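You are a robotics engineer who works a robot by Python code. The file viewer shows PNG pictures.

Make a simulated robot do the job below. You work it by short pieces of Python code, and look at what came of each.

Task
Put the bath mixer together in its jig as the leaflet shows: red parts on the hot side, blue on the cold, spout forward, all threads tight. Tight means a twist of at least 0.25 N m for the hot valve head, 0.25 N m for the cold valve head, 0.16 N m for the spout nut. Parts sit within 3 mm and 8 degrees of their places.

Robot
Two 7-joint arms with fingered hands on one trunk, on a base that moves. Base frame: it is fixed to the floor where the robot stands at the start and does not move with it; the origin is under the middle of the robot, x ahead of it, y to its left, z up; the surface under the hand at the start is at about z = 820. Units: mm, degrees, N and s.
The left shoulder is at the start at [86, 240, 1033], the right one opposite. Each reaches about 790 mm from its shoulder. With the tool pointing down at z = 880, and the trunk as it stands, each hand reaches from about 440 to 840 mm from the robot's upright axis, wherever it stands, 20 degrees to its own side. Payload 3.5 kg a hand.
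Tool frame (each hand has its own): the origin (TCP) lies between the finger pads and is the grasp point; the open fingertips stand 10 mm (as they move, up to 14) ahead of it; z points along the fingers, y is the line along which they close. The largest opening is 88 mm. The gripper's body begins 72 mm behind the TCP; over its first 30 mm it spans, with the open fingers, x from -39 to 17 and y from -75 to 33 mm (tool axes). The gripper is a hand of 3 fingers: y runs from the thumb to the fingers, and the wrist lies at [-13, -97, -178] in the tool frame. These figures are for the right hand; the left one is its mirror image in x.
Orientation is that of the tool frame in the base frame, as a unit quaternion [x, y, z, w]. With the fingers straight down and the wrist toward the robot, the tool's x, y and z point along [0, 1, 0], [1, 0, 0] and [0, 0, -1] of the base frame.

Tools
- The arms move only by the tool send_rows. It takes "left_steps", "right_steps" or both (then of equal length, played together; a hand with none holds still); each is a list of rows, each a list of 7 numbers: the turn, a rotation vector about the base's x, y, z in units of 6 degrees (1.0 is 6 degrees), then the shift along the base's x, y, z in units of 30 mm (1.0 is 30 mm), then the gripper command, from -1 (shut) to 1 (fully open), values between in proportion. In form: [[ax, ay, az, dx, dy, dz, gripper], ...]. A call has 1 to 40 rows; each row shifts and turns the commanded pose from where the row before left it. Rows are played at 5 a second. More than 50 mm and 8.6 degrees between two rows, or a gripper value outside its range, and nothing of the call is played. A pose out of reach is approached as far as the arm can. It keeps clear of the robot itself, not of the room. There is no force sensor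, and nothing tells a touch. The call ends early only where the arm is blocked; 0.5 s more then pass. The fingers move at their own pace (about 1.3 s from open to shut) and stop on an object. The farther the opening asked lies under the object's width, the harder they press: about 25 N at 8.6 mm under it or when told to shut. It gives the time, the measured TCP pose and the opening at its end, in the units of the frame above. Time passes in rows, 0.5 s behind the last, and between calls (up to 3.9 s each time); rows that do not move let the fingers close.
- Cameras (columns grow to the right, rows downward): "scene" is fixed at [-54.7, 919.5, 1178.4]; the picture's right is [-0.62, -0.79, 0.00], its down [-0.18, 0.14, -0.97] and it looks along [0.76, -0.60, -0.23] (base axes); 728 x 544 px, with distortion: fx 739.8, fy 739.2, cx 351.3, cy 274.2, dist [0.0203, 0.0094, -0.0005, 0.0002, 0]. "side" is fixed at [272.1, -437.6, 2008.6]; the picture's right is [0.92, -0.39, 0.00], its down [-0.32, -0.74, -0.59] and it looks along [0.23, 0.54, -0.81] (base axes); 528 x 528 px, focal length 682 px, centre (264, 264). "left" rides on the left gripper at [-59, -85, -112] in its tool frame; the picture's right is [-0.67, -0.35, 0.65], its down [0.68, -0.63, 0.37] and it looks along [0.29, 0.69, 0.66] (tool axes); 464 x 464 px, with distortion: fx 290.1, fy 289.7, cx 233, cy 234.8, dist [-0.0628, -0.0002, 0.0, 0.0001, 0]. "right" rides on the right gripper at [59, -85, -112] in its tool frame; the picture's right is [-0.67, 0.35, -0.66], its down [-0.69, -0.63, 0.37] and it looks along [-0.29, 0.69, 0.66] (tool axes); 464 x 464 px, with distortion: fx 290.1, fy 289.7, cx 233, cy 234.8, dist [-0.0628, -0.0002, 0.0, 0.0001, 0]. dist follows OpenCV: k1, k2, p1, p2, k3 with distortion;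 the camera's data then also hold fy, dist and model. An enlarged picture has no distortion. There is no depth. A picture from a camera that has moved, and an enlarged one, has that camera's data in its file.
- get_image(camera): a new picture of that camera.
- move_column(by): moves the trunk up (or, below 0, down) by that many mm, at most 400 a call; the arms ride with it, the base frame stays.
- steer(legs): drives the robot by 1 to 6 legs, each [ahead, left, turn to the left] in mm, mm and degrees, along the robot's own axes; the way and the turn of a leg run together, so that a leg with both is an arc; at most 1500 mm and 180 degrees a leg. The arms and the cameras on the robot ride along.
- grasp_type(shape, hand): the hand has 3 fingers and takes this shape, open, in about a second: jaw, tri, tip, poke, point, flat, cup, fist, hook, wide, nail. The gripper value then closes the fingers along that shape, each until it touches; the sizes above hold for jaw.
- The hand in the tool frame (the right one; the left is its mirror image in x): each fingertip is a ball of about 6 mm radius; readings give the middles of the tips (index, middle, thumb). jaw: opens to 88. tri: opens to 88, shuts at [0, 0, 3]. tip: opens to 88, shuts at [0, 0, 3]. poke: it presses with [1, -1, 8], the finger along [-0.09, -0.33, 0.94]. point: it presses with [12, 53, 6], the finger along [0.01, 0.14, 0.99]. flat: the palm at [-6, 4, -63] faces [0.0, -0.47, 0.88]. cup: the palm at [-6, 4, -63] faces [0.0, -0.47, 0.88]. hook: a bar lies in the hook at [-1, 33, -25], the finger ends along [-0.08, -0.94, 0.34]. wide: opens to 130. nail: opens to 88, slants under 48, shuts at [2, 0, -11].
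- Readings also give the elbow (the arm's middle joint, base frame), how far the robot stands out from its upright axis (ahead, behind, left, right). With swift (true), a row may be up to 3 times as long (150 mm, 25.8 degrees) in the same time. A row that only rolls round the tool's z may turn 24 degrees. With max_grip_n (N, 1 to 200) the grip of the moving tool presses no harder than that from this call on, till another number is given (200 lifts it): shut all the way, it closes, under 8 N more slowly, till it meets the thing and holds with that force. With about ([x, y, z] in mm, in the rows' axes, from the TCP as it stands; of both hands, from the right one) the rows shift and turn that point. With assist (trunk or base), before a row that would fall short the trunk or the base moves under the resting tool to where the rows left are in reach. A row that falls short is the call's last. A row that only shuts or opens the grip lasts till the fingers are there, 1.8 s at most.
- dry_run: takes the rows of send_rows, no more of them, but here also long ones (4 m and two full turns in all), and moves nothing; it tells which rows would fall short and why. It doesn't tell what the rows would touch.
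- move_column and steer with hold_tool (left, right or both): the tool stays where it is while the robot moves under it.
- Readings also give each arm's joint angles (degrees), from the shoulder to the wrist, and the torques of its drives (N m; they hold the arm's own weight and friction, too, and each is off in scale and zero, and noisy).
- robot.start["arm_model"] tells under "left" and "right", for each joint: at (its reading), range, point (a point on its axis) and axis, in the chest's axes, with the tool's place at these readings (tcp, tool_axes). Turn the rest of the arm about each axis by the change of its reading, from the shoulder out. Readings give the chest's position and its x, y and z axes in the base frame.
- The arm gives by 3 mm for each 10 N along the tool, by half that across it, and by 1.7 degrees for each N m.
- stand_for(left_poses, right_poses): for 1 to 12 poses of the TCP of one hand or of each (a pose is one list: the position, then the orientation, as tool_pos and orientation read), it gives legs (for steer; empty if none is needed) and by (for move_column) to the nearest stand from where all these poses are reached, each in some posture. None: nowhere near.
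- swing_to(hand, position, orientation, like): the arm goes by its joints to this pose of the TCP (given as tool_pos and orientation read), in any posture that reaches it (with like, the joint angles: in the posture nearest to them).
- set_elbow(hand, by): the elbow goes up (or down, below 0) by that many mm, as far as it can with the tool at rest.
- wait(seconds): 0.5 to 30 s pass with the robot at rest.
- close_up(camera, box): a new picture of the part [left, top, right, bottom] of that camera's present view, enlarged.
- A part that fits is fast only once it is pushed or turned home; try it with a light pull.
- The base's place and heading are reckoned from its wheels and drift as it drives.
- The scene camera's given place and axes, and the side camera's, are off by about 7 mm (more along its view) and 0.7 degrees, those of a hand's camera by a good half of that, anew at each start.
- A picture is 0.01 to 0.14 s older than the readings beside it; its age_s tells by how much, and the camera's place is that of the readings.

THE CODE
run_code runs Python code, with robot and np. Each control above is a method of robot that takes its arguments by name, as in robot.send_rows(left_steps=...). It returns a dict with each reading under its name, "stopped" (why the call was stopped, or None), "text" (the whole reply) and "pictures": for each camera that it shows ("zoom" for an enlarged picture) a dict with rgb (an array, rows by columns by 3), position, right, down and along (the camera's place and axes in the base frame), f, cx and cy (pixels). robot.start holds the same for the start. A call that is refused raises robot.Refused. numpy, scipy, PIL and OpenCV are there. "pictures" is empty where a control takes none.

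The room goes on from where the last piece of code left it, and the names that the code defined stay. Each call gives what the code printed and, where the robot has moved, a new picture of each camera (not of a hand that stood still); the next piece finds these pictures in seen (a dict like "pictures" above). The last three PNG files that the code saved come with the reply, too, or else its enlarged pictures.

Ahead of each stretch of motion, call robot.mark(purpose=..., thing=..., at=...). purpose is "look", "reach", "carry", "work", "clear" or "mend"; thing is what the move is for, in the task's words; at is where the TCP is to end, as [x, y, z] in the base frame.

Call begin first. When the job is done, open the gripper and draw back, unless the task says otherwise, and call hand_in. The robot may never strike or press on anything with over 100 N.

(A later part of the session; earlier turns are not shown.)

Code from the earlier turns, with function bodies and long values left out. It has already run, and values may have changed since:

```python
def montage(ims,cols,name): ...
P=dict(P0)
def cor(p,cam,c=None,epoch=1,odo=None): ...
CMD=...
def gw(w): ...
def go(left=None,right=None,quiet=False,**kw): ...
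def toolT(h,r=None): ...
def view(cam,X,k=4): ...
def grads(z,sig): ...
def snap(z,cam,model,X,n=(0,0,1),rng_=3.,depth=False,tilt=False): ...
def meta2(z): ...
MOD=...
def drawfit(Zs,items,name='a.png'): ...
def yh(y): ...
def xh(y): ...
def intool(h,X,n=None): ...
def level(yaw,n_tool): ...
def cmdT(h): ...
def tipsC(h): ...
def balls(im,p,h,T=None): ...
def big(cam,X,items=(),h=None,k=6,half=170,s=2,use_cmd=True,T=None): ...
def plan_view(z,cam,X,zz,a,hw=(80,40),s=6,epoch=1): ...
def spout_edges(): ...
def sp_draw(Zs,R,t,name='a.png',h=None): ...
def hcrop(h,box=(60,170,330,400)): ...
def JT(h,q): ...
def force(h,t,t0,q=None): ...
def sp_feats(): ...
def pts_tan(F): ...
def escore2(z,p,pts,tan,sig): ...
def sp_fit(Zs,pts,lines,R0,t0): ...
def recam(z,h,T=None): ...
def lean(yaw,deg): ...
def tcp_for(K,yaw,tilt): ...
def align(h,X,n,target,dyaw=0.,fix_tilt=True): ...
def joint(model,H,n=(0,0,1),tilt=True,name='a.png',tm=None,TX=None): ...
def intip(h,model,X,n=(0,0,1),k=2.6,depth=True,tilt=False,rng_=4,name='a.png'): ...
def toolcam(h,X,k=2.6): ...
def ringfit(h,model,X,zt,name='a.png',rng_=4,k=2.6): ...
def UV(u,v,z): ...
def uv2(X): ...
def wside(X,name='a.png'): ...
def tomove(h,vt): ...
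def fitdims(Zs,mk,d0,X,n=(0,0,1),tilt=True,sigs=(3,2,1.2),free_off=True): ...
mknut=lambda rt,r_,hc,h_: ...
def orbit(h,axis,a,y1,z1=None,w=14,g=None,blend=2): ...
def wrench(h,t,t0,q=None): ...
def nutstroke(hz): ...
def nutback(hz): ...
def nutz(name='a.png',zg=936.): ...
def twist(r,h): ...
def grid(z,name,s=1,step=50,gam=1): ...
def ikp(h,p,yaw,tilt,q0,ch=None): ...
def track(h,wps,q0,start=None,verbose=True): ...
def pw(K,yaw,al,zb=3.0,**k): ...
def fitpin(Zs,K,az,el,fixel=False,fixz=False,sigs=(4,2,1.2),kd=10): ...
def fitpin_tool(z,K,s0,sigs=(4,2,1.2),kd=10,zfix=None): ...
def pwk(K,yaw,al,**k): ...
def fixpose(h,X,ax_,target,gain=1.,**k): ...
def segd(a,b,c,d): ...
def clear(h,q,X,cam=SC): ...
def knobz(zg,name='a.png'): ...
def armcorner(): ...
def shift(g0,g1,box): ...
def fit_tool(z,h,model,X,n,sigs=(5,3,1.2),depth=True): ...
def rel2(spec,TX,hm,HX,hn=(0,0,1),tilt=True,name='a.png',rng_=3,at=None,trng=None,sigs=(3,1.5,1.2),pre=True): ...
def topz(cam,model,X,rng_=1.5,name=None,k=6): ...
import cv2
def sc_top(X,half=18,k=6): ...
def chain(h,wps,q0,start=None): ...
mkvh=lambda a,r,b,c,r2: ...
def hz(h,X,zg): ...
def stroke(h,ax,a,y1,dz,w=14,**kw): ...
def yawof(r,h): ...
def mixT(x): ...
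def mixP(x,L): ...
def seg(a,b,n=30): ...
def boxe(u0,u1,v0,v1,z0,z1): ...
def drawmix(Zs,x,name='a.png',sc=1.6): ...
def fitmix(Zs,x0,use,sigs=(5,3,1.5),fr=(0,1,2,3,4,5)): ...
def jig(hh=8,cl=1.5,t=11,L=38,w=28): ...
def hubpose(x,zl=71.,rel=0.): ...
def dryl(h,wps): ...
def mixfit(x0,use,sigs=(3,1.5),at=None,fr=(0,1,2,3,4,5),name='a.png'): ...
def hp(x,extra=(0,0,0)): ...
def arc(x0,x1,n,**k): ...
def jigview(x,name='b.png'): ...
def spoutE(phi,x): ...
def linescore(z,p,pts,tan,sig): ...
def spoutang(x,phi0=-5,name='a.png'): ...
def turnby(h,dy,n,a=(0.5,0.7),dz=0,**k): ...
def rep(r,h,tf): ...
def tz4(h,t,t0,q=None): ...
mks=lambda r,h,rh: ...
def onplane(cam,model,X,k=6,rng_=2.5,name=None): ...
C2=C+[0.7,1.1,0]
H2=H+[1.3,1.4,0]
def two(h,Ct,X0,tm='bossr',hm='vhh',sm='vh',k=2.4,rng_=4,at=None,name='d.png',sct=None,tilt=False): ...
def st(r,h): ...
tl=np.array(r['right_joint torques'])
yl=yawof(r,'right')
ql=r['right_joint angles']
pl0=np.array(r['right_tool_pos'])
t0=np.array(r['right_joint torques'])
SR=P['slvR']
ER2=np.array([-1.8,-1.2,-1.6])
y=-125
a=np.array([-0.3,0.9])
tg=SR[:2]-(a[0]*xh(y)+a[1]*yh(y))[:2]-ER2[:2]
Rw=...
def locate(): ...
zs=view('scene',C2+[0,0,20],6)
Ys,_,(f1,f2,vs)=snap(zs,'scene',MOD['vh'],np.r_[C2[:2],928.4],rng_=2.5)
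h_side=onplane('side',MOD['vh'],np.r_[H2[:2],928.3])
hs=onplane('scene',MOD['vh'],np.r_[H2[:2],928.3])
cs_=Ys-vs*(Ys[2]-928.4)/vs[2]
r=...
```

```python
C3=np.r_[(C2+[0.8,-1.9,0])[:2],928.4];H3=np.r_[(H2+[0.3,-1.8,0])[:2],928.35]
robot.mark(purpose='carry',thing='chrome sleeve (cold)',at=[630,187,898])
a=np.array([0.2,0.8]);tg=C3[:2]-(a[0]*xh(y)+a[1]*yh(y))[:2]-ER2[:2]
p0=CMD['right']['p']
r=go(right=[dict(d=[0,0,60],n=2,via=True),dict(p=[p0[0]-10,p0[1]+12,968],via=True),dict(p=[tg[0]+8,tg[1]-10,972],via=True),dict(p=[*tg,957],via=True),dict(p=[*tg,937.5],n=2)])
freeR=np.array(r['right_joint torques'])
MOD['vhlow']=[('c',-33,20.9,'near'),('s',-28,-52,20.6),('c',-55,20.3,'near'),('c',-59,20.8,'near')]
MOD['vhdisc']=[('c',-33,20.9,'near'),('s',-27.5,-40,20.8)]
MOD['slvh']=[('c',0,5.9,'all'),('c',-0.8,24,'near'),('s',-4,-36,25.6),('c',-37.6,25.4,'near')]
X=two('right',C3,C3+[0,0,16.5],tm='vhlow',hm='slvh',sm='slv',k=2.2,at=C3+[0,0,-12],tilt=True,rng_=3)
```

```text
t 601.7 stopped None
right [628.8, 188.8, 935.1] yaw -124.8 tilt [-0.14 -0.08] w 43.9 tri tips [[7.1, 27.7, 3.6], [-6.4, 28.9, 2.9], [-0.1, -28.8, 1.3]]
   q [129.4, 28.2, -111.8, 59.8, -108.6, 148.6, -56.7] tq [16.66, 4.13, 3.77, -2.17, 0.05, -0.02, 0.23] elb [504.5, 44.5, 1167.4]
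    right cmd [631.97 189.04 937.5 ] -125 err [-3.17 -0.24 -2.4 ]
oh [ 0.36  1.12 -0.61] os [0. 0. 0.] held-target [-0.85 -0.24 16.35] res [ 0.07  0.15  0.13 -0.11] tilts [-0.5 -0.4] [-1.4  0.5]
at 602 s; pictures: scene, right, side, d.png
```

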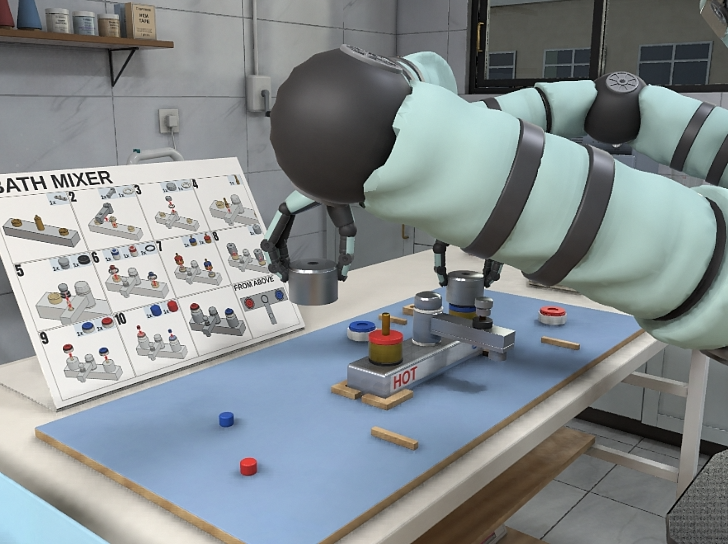

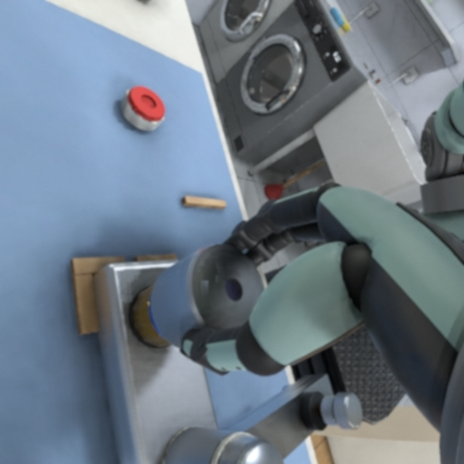

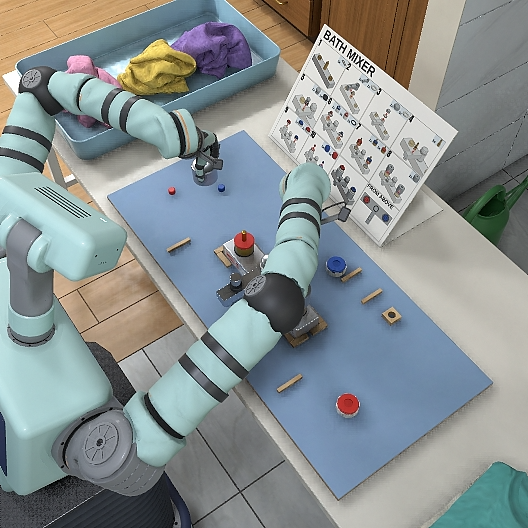

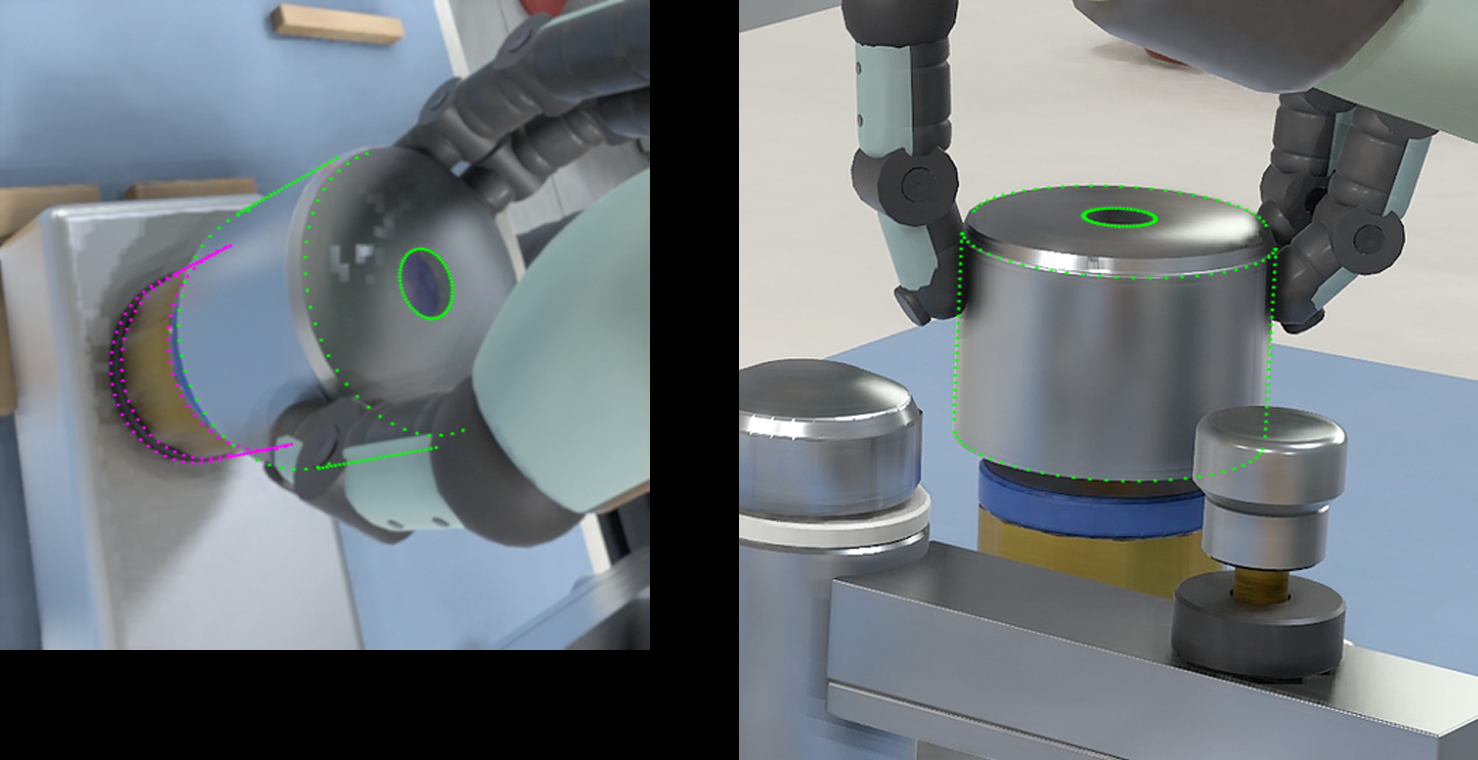

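```python
def lower(h,steps,fr,lim=-3.5,model=None,X=None):
    for d in steps:
        d=np.array(d,float) if np.ndim(d) else np.array([0,0,d],float)
        r=go(**{h:[dict(d=d,n=max(2,int(np.ceil(abs(d[2])/7))))]},quiet=True)
        F=force(h,r[h+'_joint torques'],fr);print('   F',F.round(1))
        if F[2]<lim or np.linalg.norm(F[:2])>7: break
    return r
r=lower('right',[[0.4,0.2,-8],-10,-17],freeR)
zt=topz('scene',MOD['slv'],np.r_[C3[:2],CMD['right']['p'][2]-937.5+944.8],rng_=2.5,name='a.png');print(zt)
```

```text
right cmd [632.37 189.24 929.5 ] -125 err [-1.87 -2.04 -3.5 ]
   F [0.2 0.6 0.1]
    right cmd [632.37 189.24 919.5 ] -125 err [-2.87 -2.14 -2.7 ]
   F [-0.2 -0.1 -0. ]
    right cmd [632.37 189.24 902.5 ] -125 err [-3.37 -2.14 -2.4 ]
   F [-0.3  0.3 -0.4]
909.73
at 604 s; pictures: scene, right, side, a.png
```

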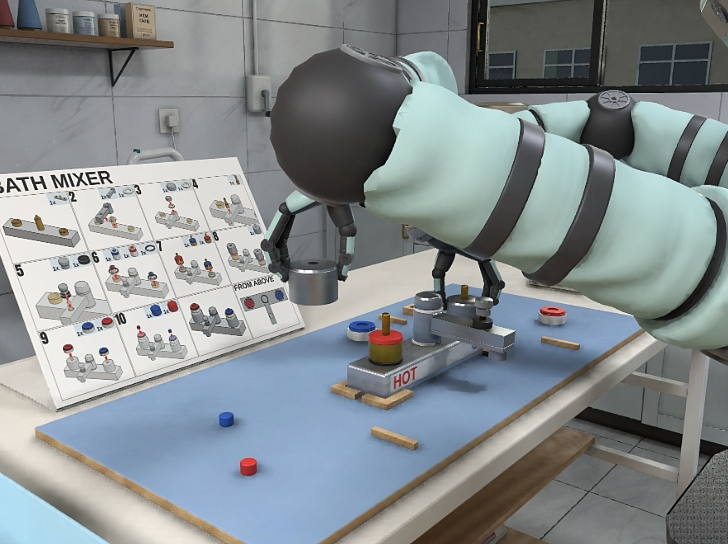

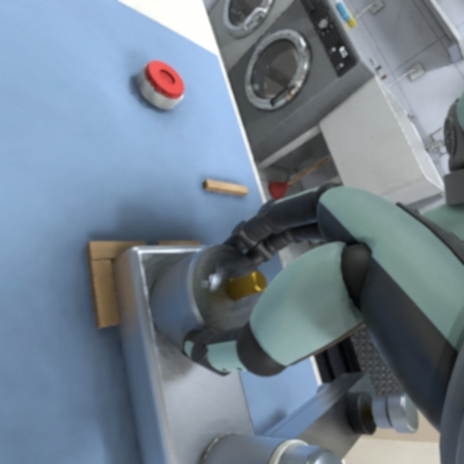

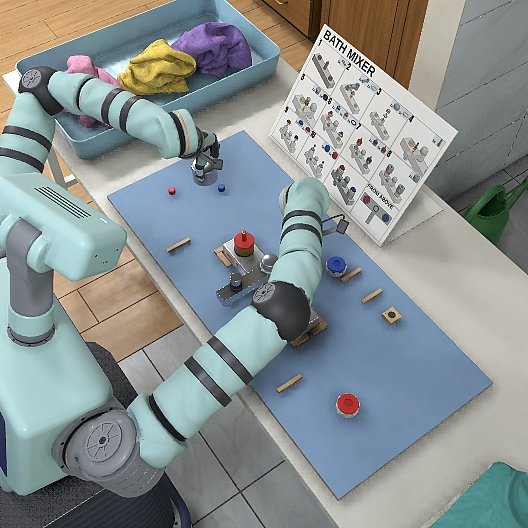

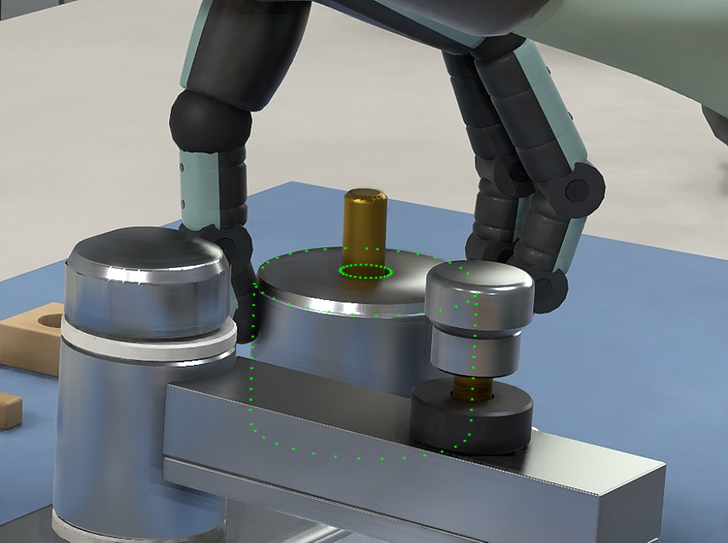

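```python
robot.mark(purpose='work',thing='chrome sleeve (cold)',at=[630,187,897])
freeR=np.array(r['right_joint torques'])
r=go(right=[dict(d=[0,0,-7.5],n=3,hold=1)],quiet=True,max_grip_n=18);print(force('right',r['right_joint torques'],freeR).round(1),r['right_width'])
z1=topz('scene',MOD['slv'],np.r_[C3[:2],907],rng_=2);i1=view('right',C3+[0,0,-45],3)['rgb'];print(z1)
r=go(right=[dict(d=[0,0,7.0],n=3,hold=1)],quiet=True);print(force('right',r['right_joint torques'],freeR).round(1),r['right_width'])
z2=topz('scene',MOD['slv'],np.r_[C3[:2],908],rng_=2);i2=view('right',C3+[0,0,-45],3)['rgb'];print(z2);montage([i1,i2],2,'a.png')
```

```text
right cmd [632.37 189.24 895.  ] -125 err [-1.97 -2.14  0.8 ]
[  0.8   2.4 -11.6] 41.7
906.99
    right cmd [632.37 189.24 902.  ] -125 err [-3.17 -0.04 -2.8 ]
[-0.1  0.   0.4] 41.6
907.22
at 606 s; pictures: scene, side, a.png
```

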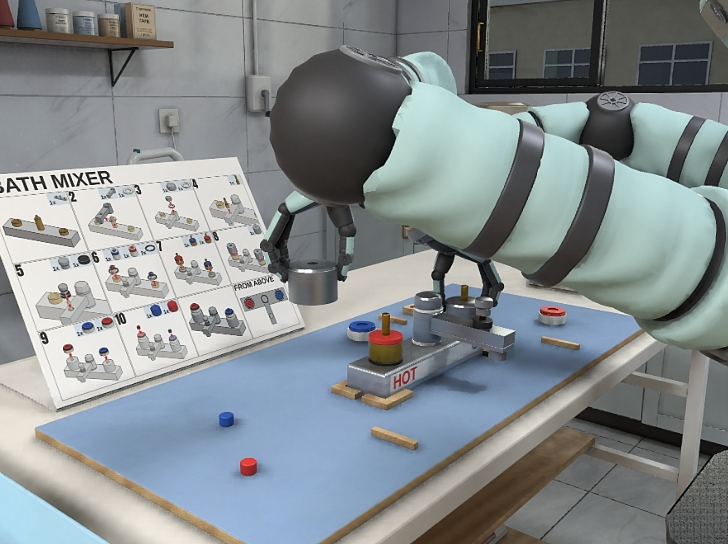

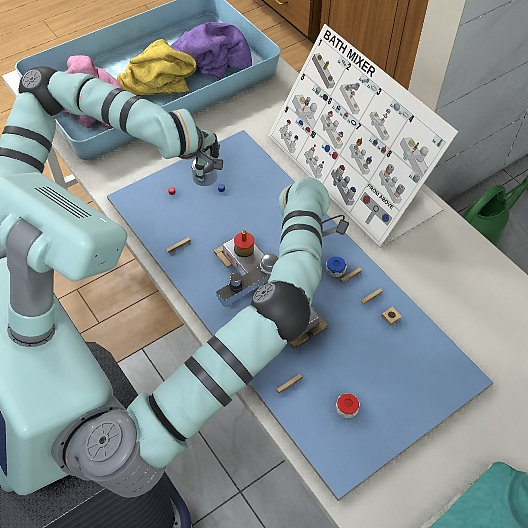

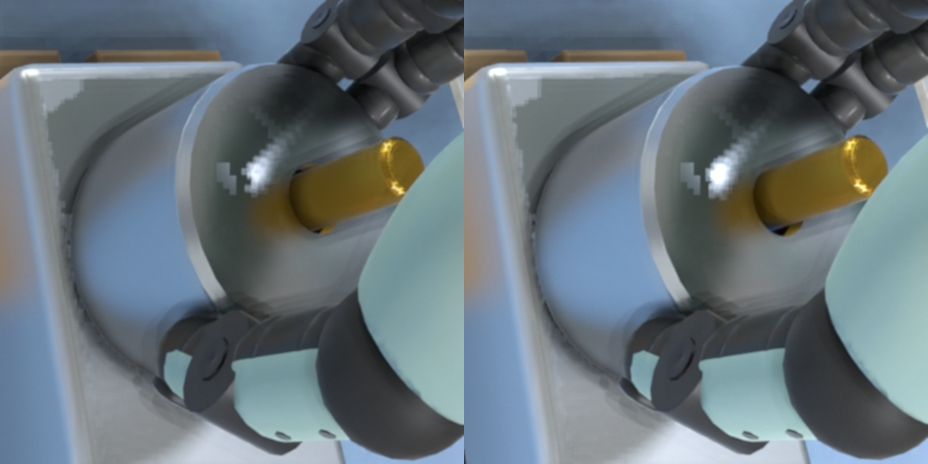

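```python
r=go(right=[dict(d=[0,0,-0.8],n=1),dict(g=gw(62),gnow=True,n=1,hold=1)],quiet=True);print(r['right_width'])
p,R=toolT('left');t_,n_,v_=intip('left',MOD['slvh'],p+[0,0,12.5],tilt=True);print(t_,n_,v_,'left err',np.array(r['left_tool_pos'])-CMD['left']['p'])
HR=P['hdlR'];yr=-45;a=np.array([-0.3,0.9]);tb=HR[:2]-(a[0]*xh(yr)+a[1]*yh(yr))[:2]-ER2[:2]
Rw=[dict(d=[0,0,44],n=2,via=True),dict(p=[634,150,958],yaw=-116,via=True),dict(p=[638,-10,935],yaw=-60,via=True,g=gw(66)),dict(p=[*tb,905],yaw=yr,via=True),dict(p=[*tb,878],v=20)]
dryl('right',Rw+[dict(p=[*tb,850]),dict(p=[630,0,940]),dict(p=[612,270,985],yaw=25),dict(p=[*H3[:2],940],yaw=40)])
```

```text
right cmd [632.37 189.24 901.2 ] -125 err [-3.17 -0.54 -2.  ]
62.7
[  4.04  -0.64 -11.33] [-0.01  0.02 -1.  ] [0.39 0.58 0.72] left err [ 4.   1.1 -5.6]
31 every row is in reach
at 608 s; pictures: scene, right, side, a.png
```

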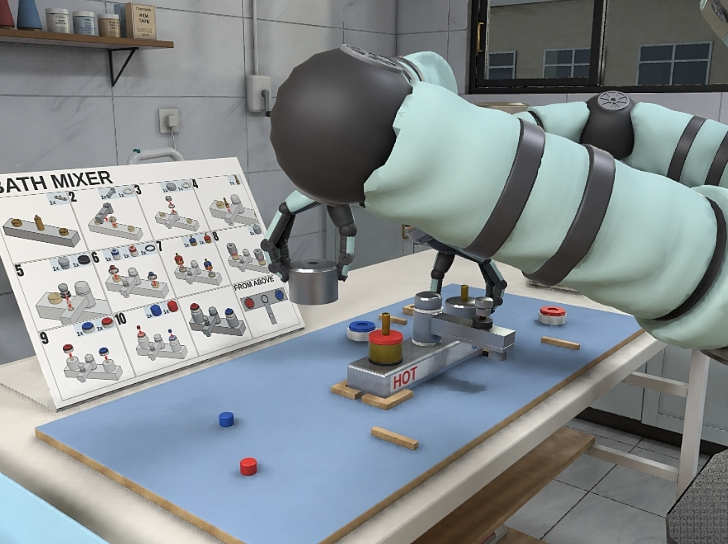

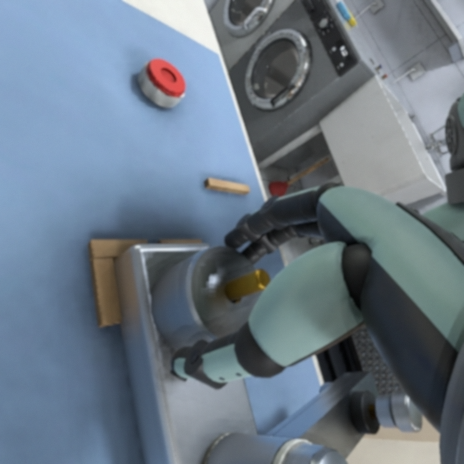

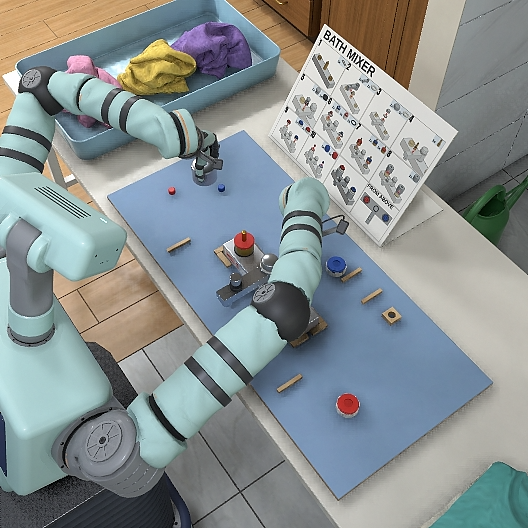

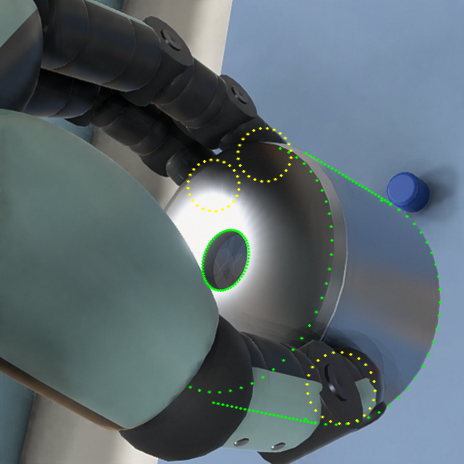

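```python
robot.mark(purpose='carry',thing='chrome sleeve (hot)',at=[589,363,900])
EL3=np.array([3.6,1.5,-5.8]);y=58;a=np.array([3.6,-1.0]);tg=H3[:2]-(a[0]*xh(y)+a[1]*yh(y))[:2]-EL3[:2]
Lw=[dict(n=1,hold=4),dict(p=[588,385,985],yaw=56,via=True,v=36),dict(p=[*tg,965],yaw=y,via=True),dict(p=[*tg,939],n=2)]
r=go(left=Lw,right=Rw);free=np.array(r['left_joint torques'])
X=two('left',H3,H3+[0,0,16.5],tm='vhlow',hm='slvh',sm='slv',sct='vhlow',k=2.2,at=H3+[0,0,-12],tilt=True,rng_=3)
print(rel2({'scene':(MOD['vhlow'],6),'side':(MOD['vhlow'],6)},H3,MOD['slv'],X,at=H3+[0,0,-12],name='a.png',rng_=2))
```

```text
t 611.8 stopped None
left [596.1, 362.3, 931.6] yaw 58.0 tilt [0.06 0.22] w 42.4 tri tips [[-6.9, 27.3, 3.0], [7.2, 29.3, 3.2], [0.2, -28.0, 2.6]]
   q [123.7, 45.2, -91.6, 102.2, 122.9, -123.2, 168.6] tq [15.22, 2.78, 3.91, -2.53, -0.45, -0.27, 0.02] elb [394.3, 534.4, 1169.0]
right [635.7, -22.6, 876.0] yaw -45.1 tilt [-0.15  0.06] w 65.4 tri tips [[8.0, 37.5, 2.5], [-7.4, 39.4, 2.9], [0.2, -39.3, 3.8]]
   q [132.8, 76.2, -122.3, 123.6, -137.4, 98.6, -80.9] tq [11.37, -1.31, 4.78, -0.58, -0.18, -0.06, 0.19] elb [455.1, -201.5, 1187.4]
    left cmd [592.32 360.71 939.  ] 58 err [ 3.78  1.59 -7.4 ]
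    right cmd [637.49 -22.04 878.  ] -45 err [-1.79 -0.56 -2.  ]
oh [-0.45  0.05  0.07] os [-0.4  -0.33 -0.28] held-target [ 0.62  2.25 13.92] res [ 0.09 -0.09  0.11  0.06] tilts [0.4 0.6] [-1.7  1.9]
offs {'scene': [-0.2, -0.1, -0.1], 'side': [-0.8, 0.2, -0.1]} no tilt [ 0.88  1.83 13.53] held-target [ 0.24  2.34 13.96] tilt [-1.6  1.9]
(array([592.58, 365.61, 942.31]), array([-0.03,  0.03,  1.  ]))
at 612 s; pictures: scene, right, left, side, d.png, a.png
```

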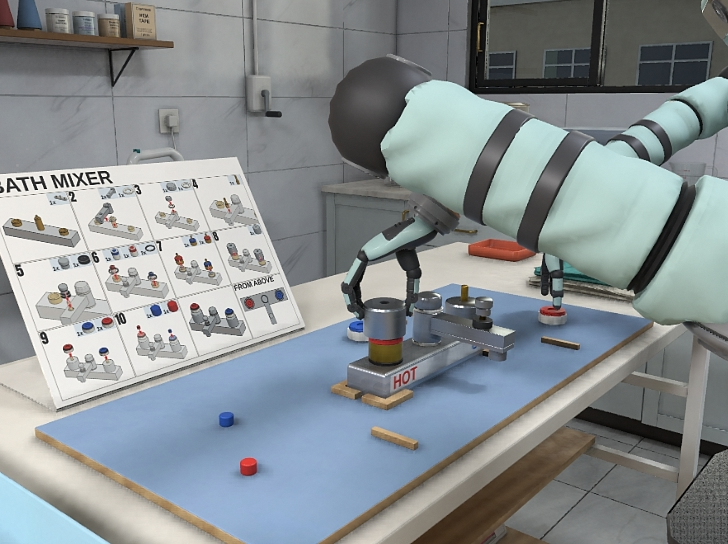

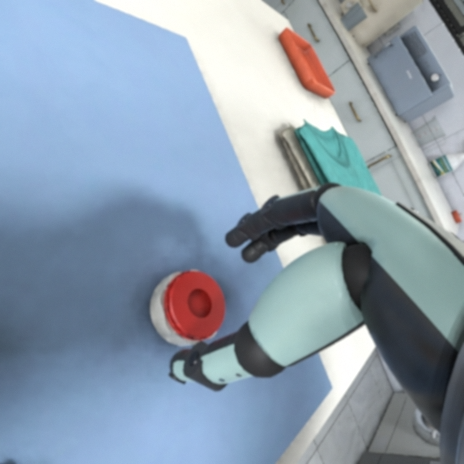

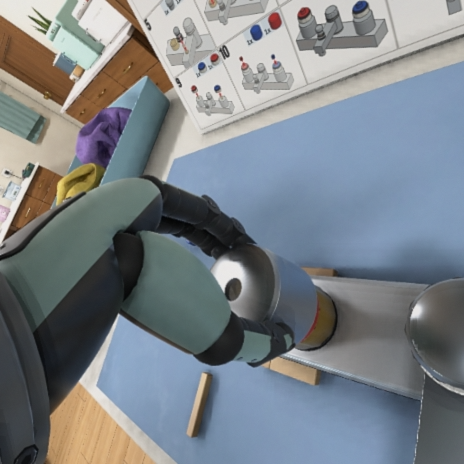

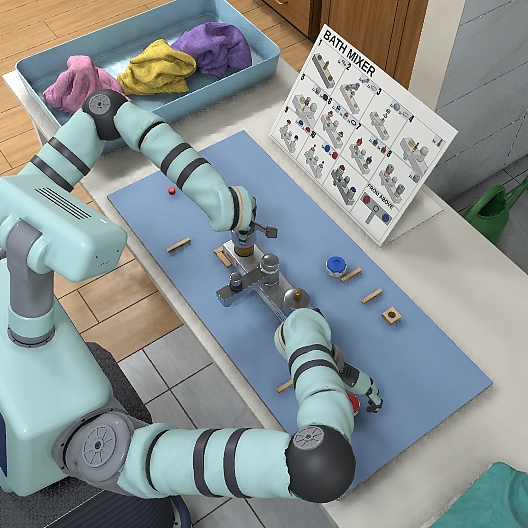

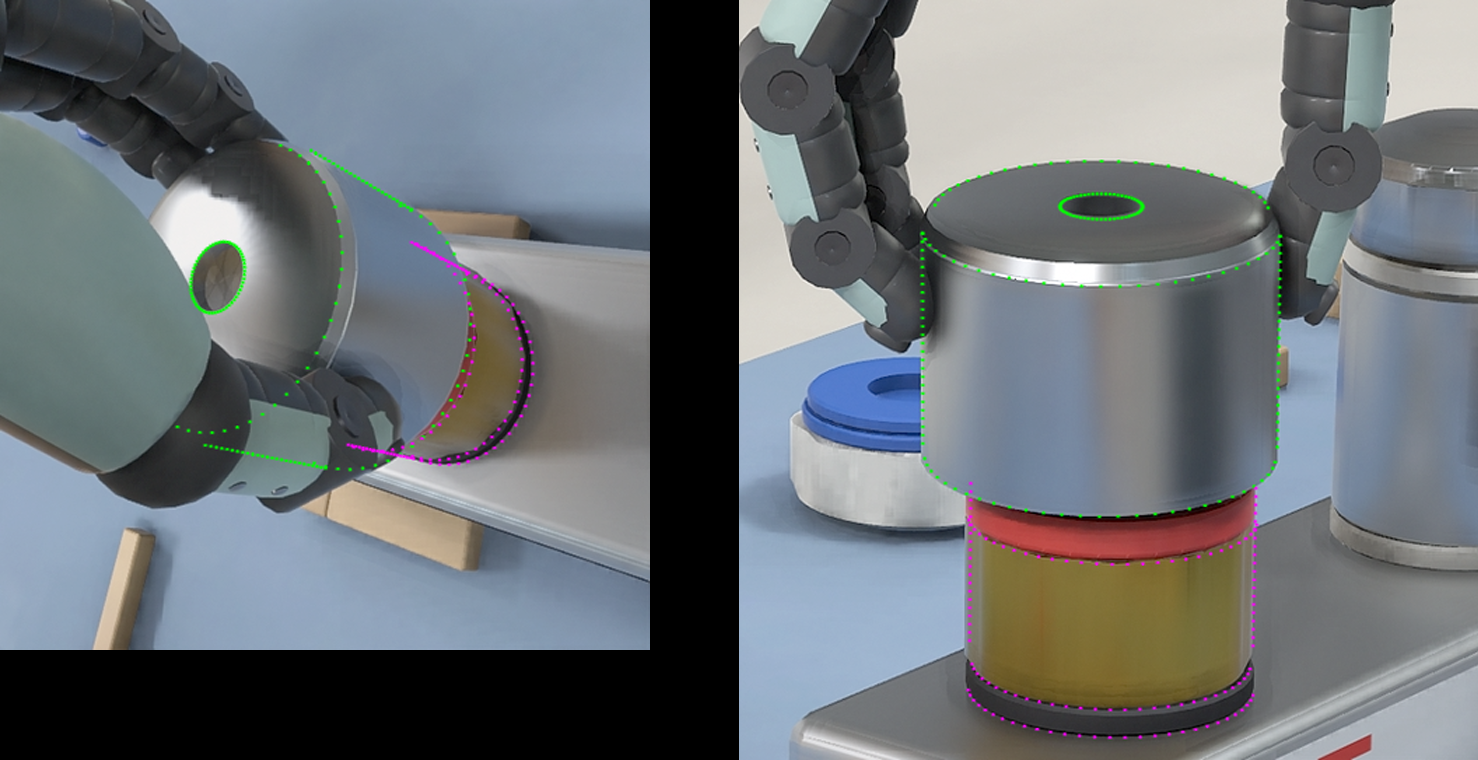

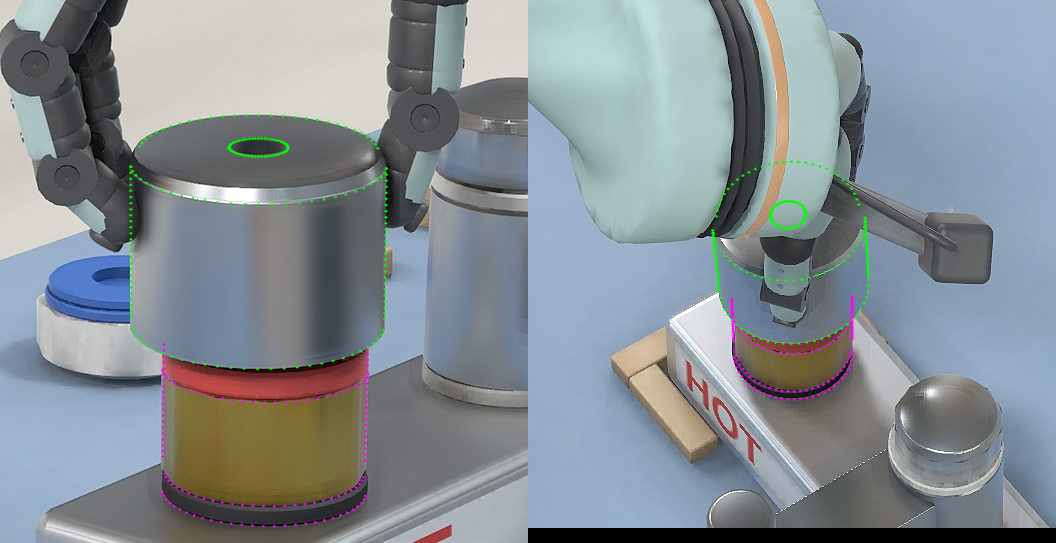

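```python
r=go(left=[dict(d=[-0.6,-1.5,-0.6],n=1,hold=1)],quiet=True)
X=two('left',H3,H3+[0,0,13.3],tm='vhlow',hm='slvh',sm='slv',sct='vhlow',k=2.2,at=H3+[0,0,-12],tilt=False,rng_=2)
e=(X-H3)[:2]
if np.linalg.norm(e)<1.3:
    free=np.array(r['left_joint torques'])
    r=lower('left',[[-e[0]*.5,-e[1]*.5,-6],-10,-16],free)
    zt=topz('scene',MOD['slv'],np.r_[H3[:2],CMD['left']['p'][2]-939+942.3],rng_=2.5,name='a.png');print(zt)
```

```text
left cmd [591.72 359.21 938.4 ] 58 err [ 3.18  1.09 -7.1 ]
oh [-0.39 -0.16 -0.12] os [-0.07  0.04 -0.28] held-target [-0.97 -0.55 14.16] res [-0.06  0.07 -0.08 -0.05] tilts [0. 0.] [0. 0.]
    left cmd [592.2  359.49 932.4 ] 58 err [ 3.6   1.91 -7.4 ]
   F [ 0.5 -0.2 -0.3]
    left cmd [592.2  359.49 922.4 ] 58 err [ 1.9   0.91 -7.4 ]
   F [ 0.4  0.  -0.6]
    left cmd [592.2  359.49 906.4 ] 58 err [ 2.9   1.31 -6.  ]
   F [-0.5 -0.4  0.1]
911.36
at 615 s; pictures: scene, left, side, d.png, a.png
```

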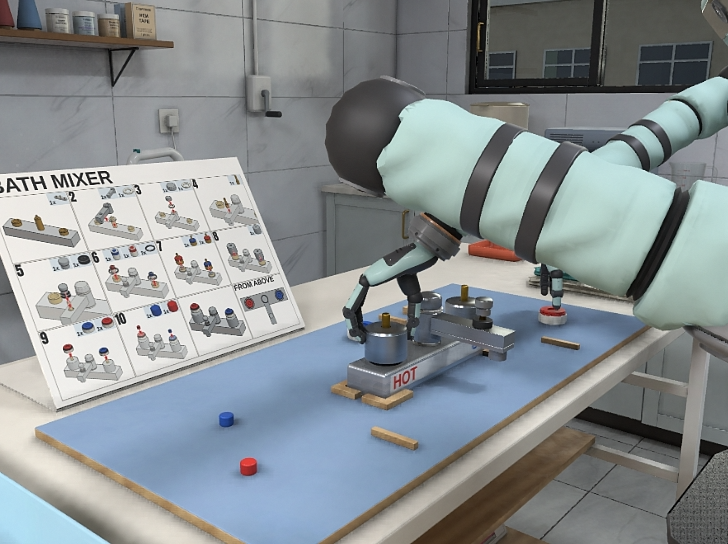

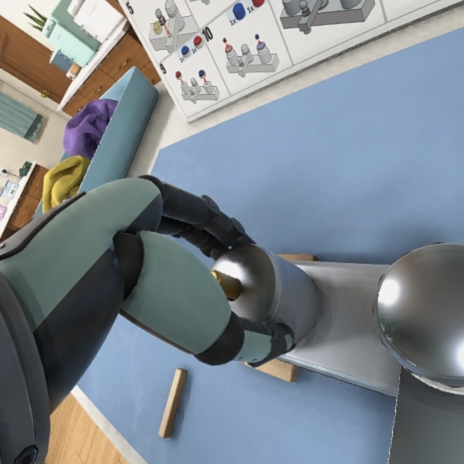

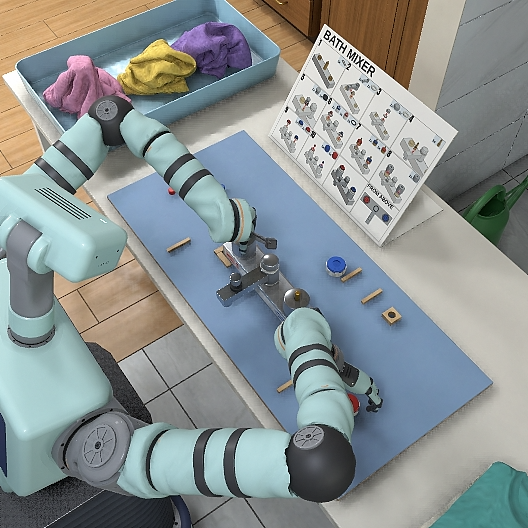

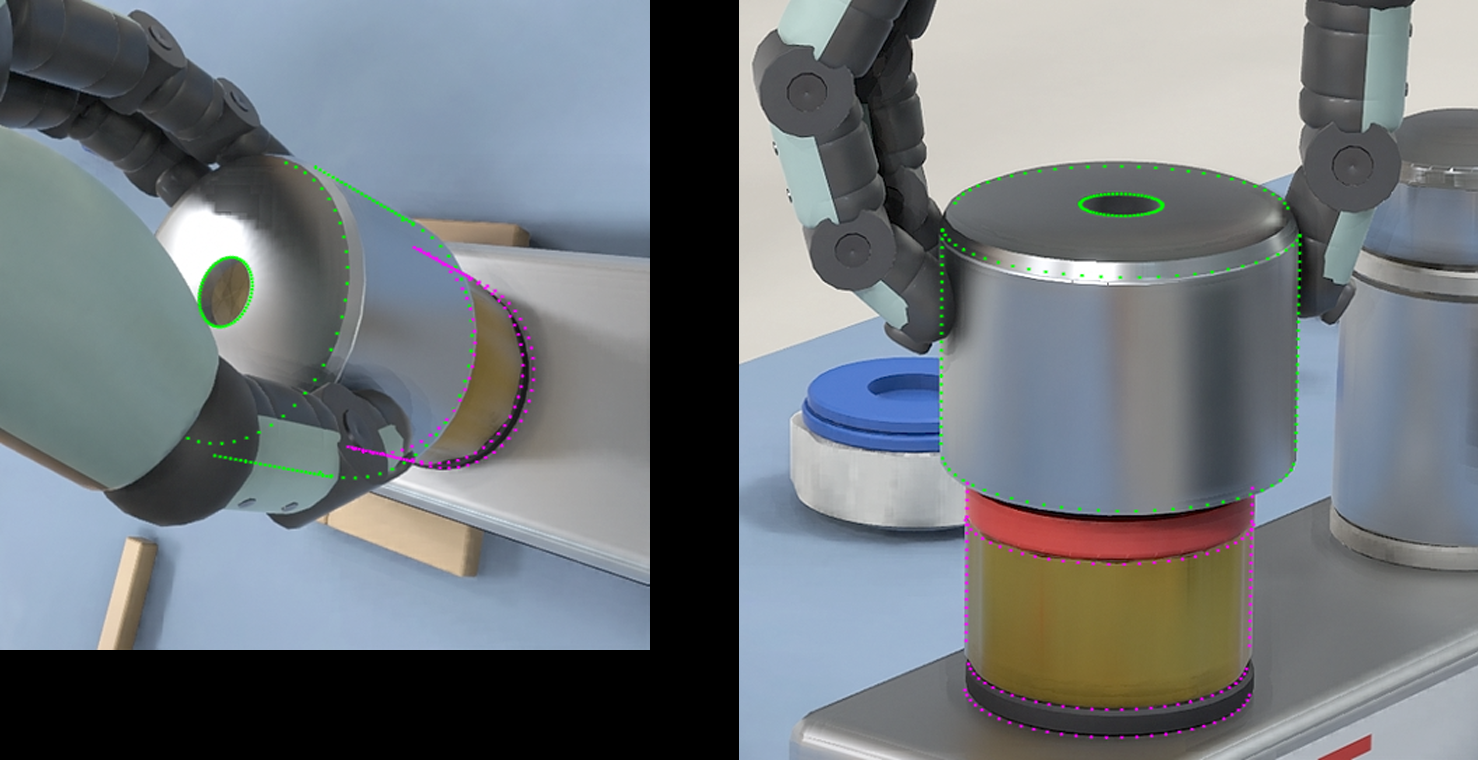

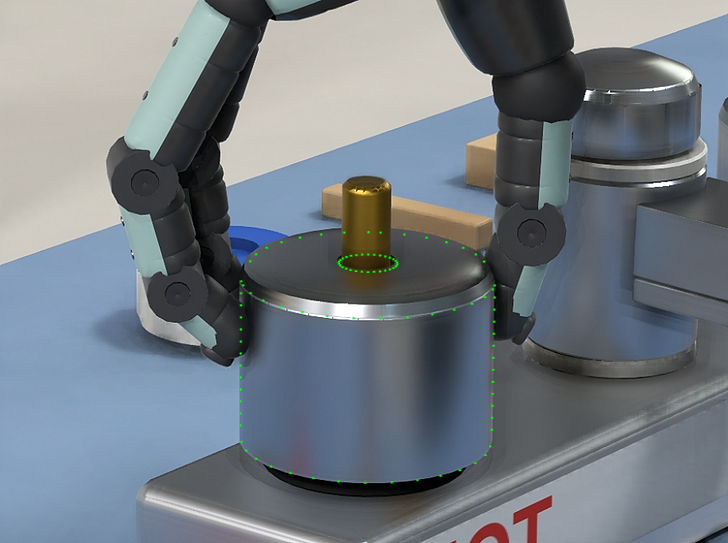

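```python
robot.mark(purpose='work',thing='chrome sleeve (hot)',at=[592,360,900])
free=np.array(r['left_joint torques'])
r=go(left=[dict(d=[0.9,0,-9.3],n=3,hold=1)],quiet=True,max_grip_n=16);print(force('left',r['left_joint torques'],free).round(1),r['left_width'])
z1=topz('scene',MOD['slv'],np.r_[H3[:2],907],rng_=2,name='a.png');print(z1)
r=go(left=[dict(d=[-0.9,0,8.3],n=3,hold=1)],quiet=True);print(force('left',r['left_joint torques'],free).round(1),r['left_width'])
z2=topz('scene',MOD['slv'],np.r_[H3[:2],908.5],rng_=2,name='b.png');print(z2)
```

```text
left cmd [593.1  359.49 897.1 ] 58 err [ 2.5   1.21 -1.  ]
[-1.9  0.1 -6.8] 41.4
906.82
    left cmd [592.2  359.49 905.4 ] 58 err [ 3.9   0.71 -6.2 ]
[ 0.2  0.6 -0. ] 41.3
909.61
at 617 s; pictures: scene, side, a.png, b.png
```

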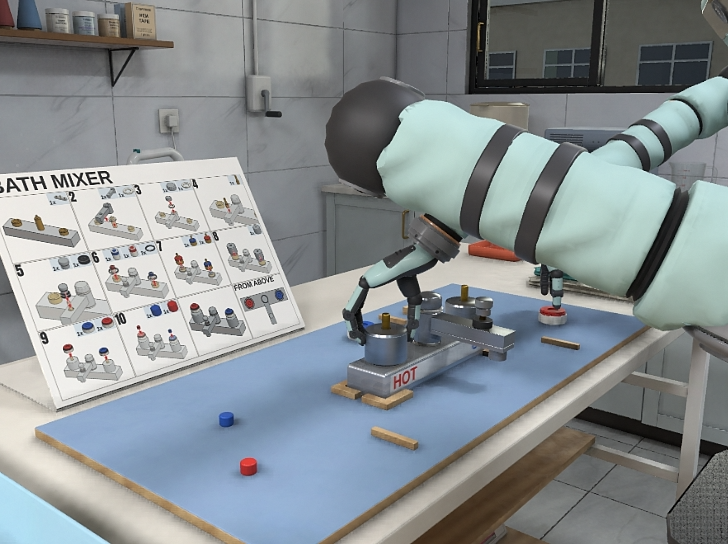

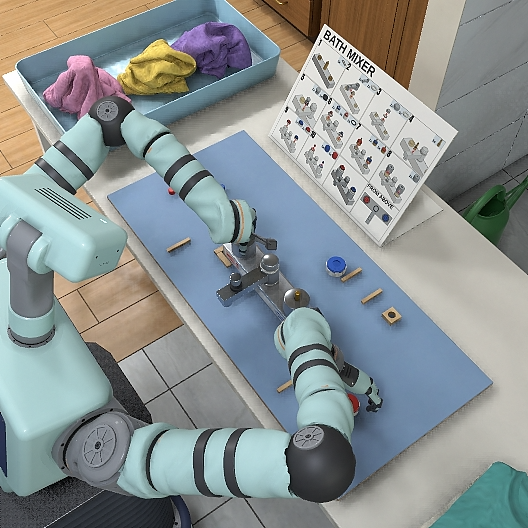

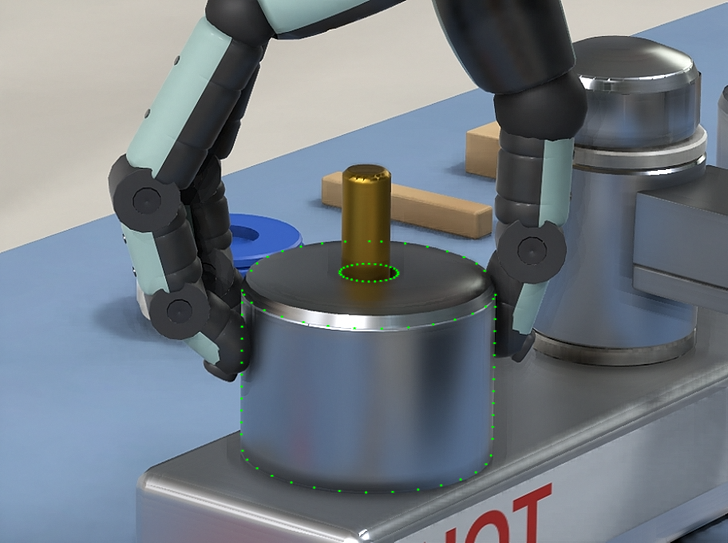

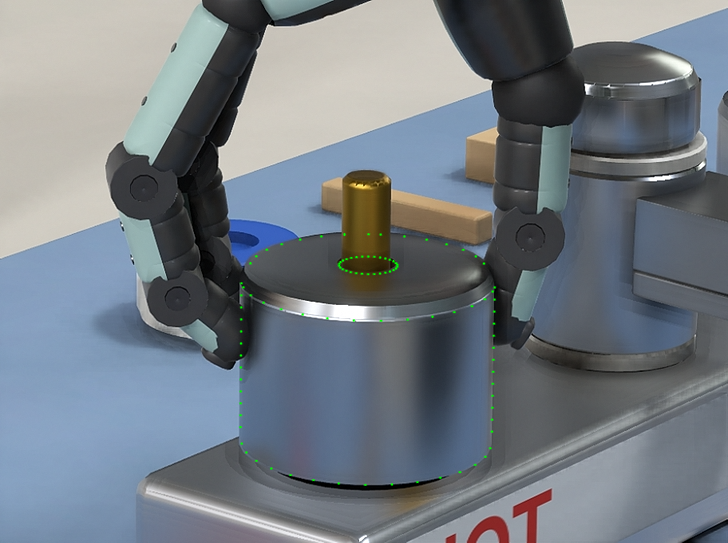

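```python
r=go(left=[dict(d=[0,0,-3.6],n=1),dict(g=gw(62),gnow=True,n=1,hold=1)],quiet=True);print(r['left_width'],topz('scene',MOD['slv'],np.r_[H3[:2],907],rng_=2))
HB=P['hdlB']
z1=view('right',HR+[0,0,-8],3.5);z2=view('side',HB+[0,0,-8],6);z3=view('scene',HR+[0,0,-8],6);z4=view('scene',P['capR']+[0,0,-5],6)
big=lambda z,h,s=None:cv2.resize(z['rgb'][z['rgb'].shape[0]//2-h:z['rgb'].shape[0]//2+h,z['rgb'].shape[1]//2-h:z['rgb'].shape[1]//2+h],(700,700),interpolation=cv2.INTER_CUBIC)
montage([big(z1,230),big(z2,90),big(z3,110),big(z4,80)],2,'a.png')
```

```text
left cmd [592.2  359.49 901.8 ] 58 err [ 3.9   0.71 -5.8 ]
63.3 906.91
at 619 s; pictures: scene, left, side, a.png
```

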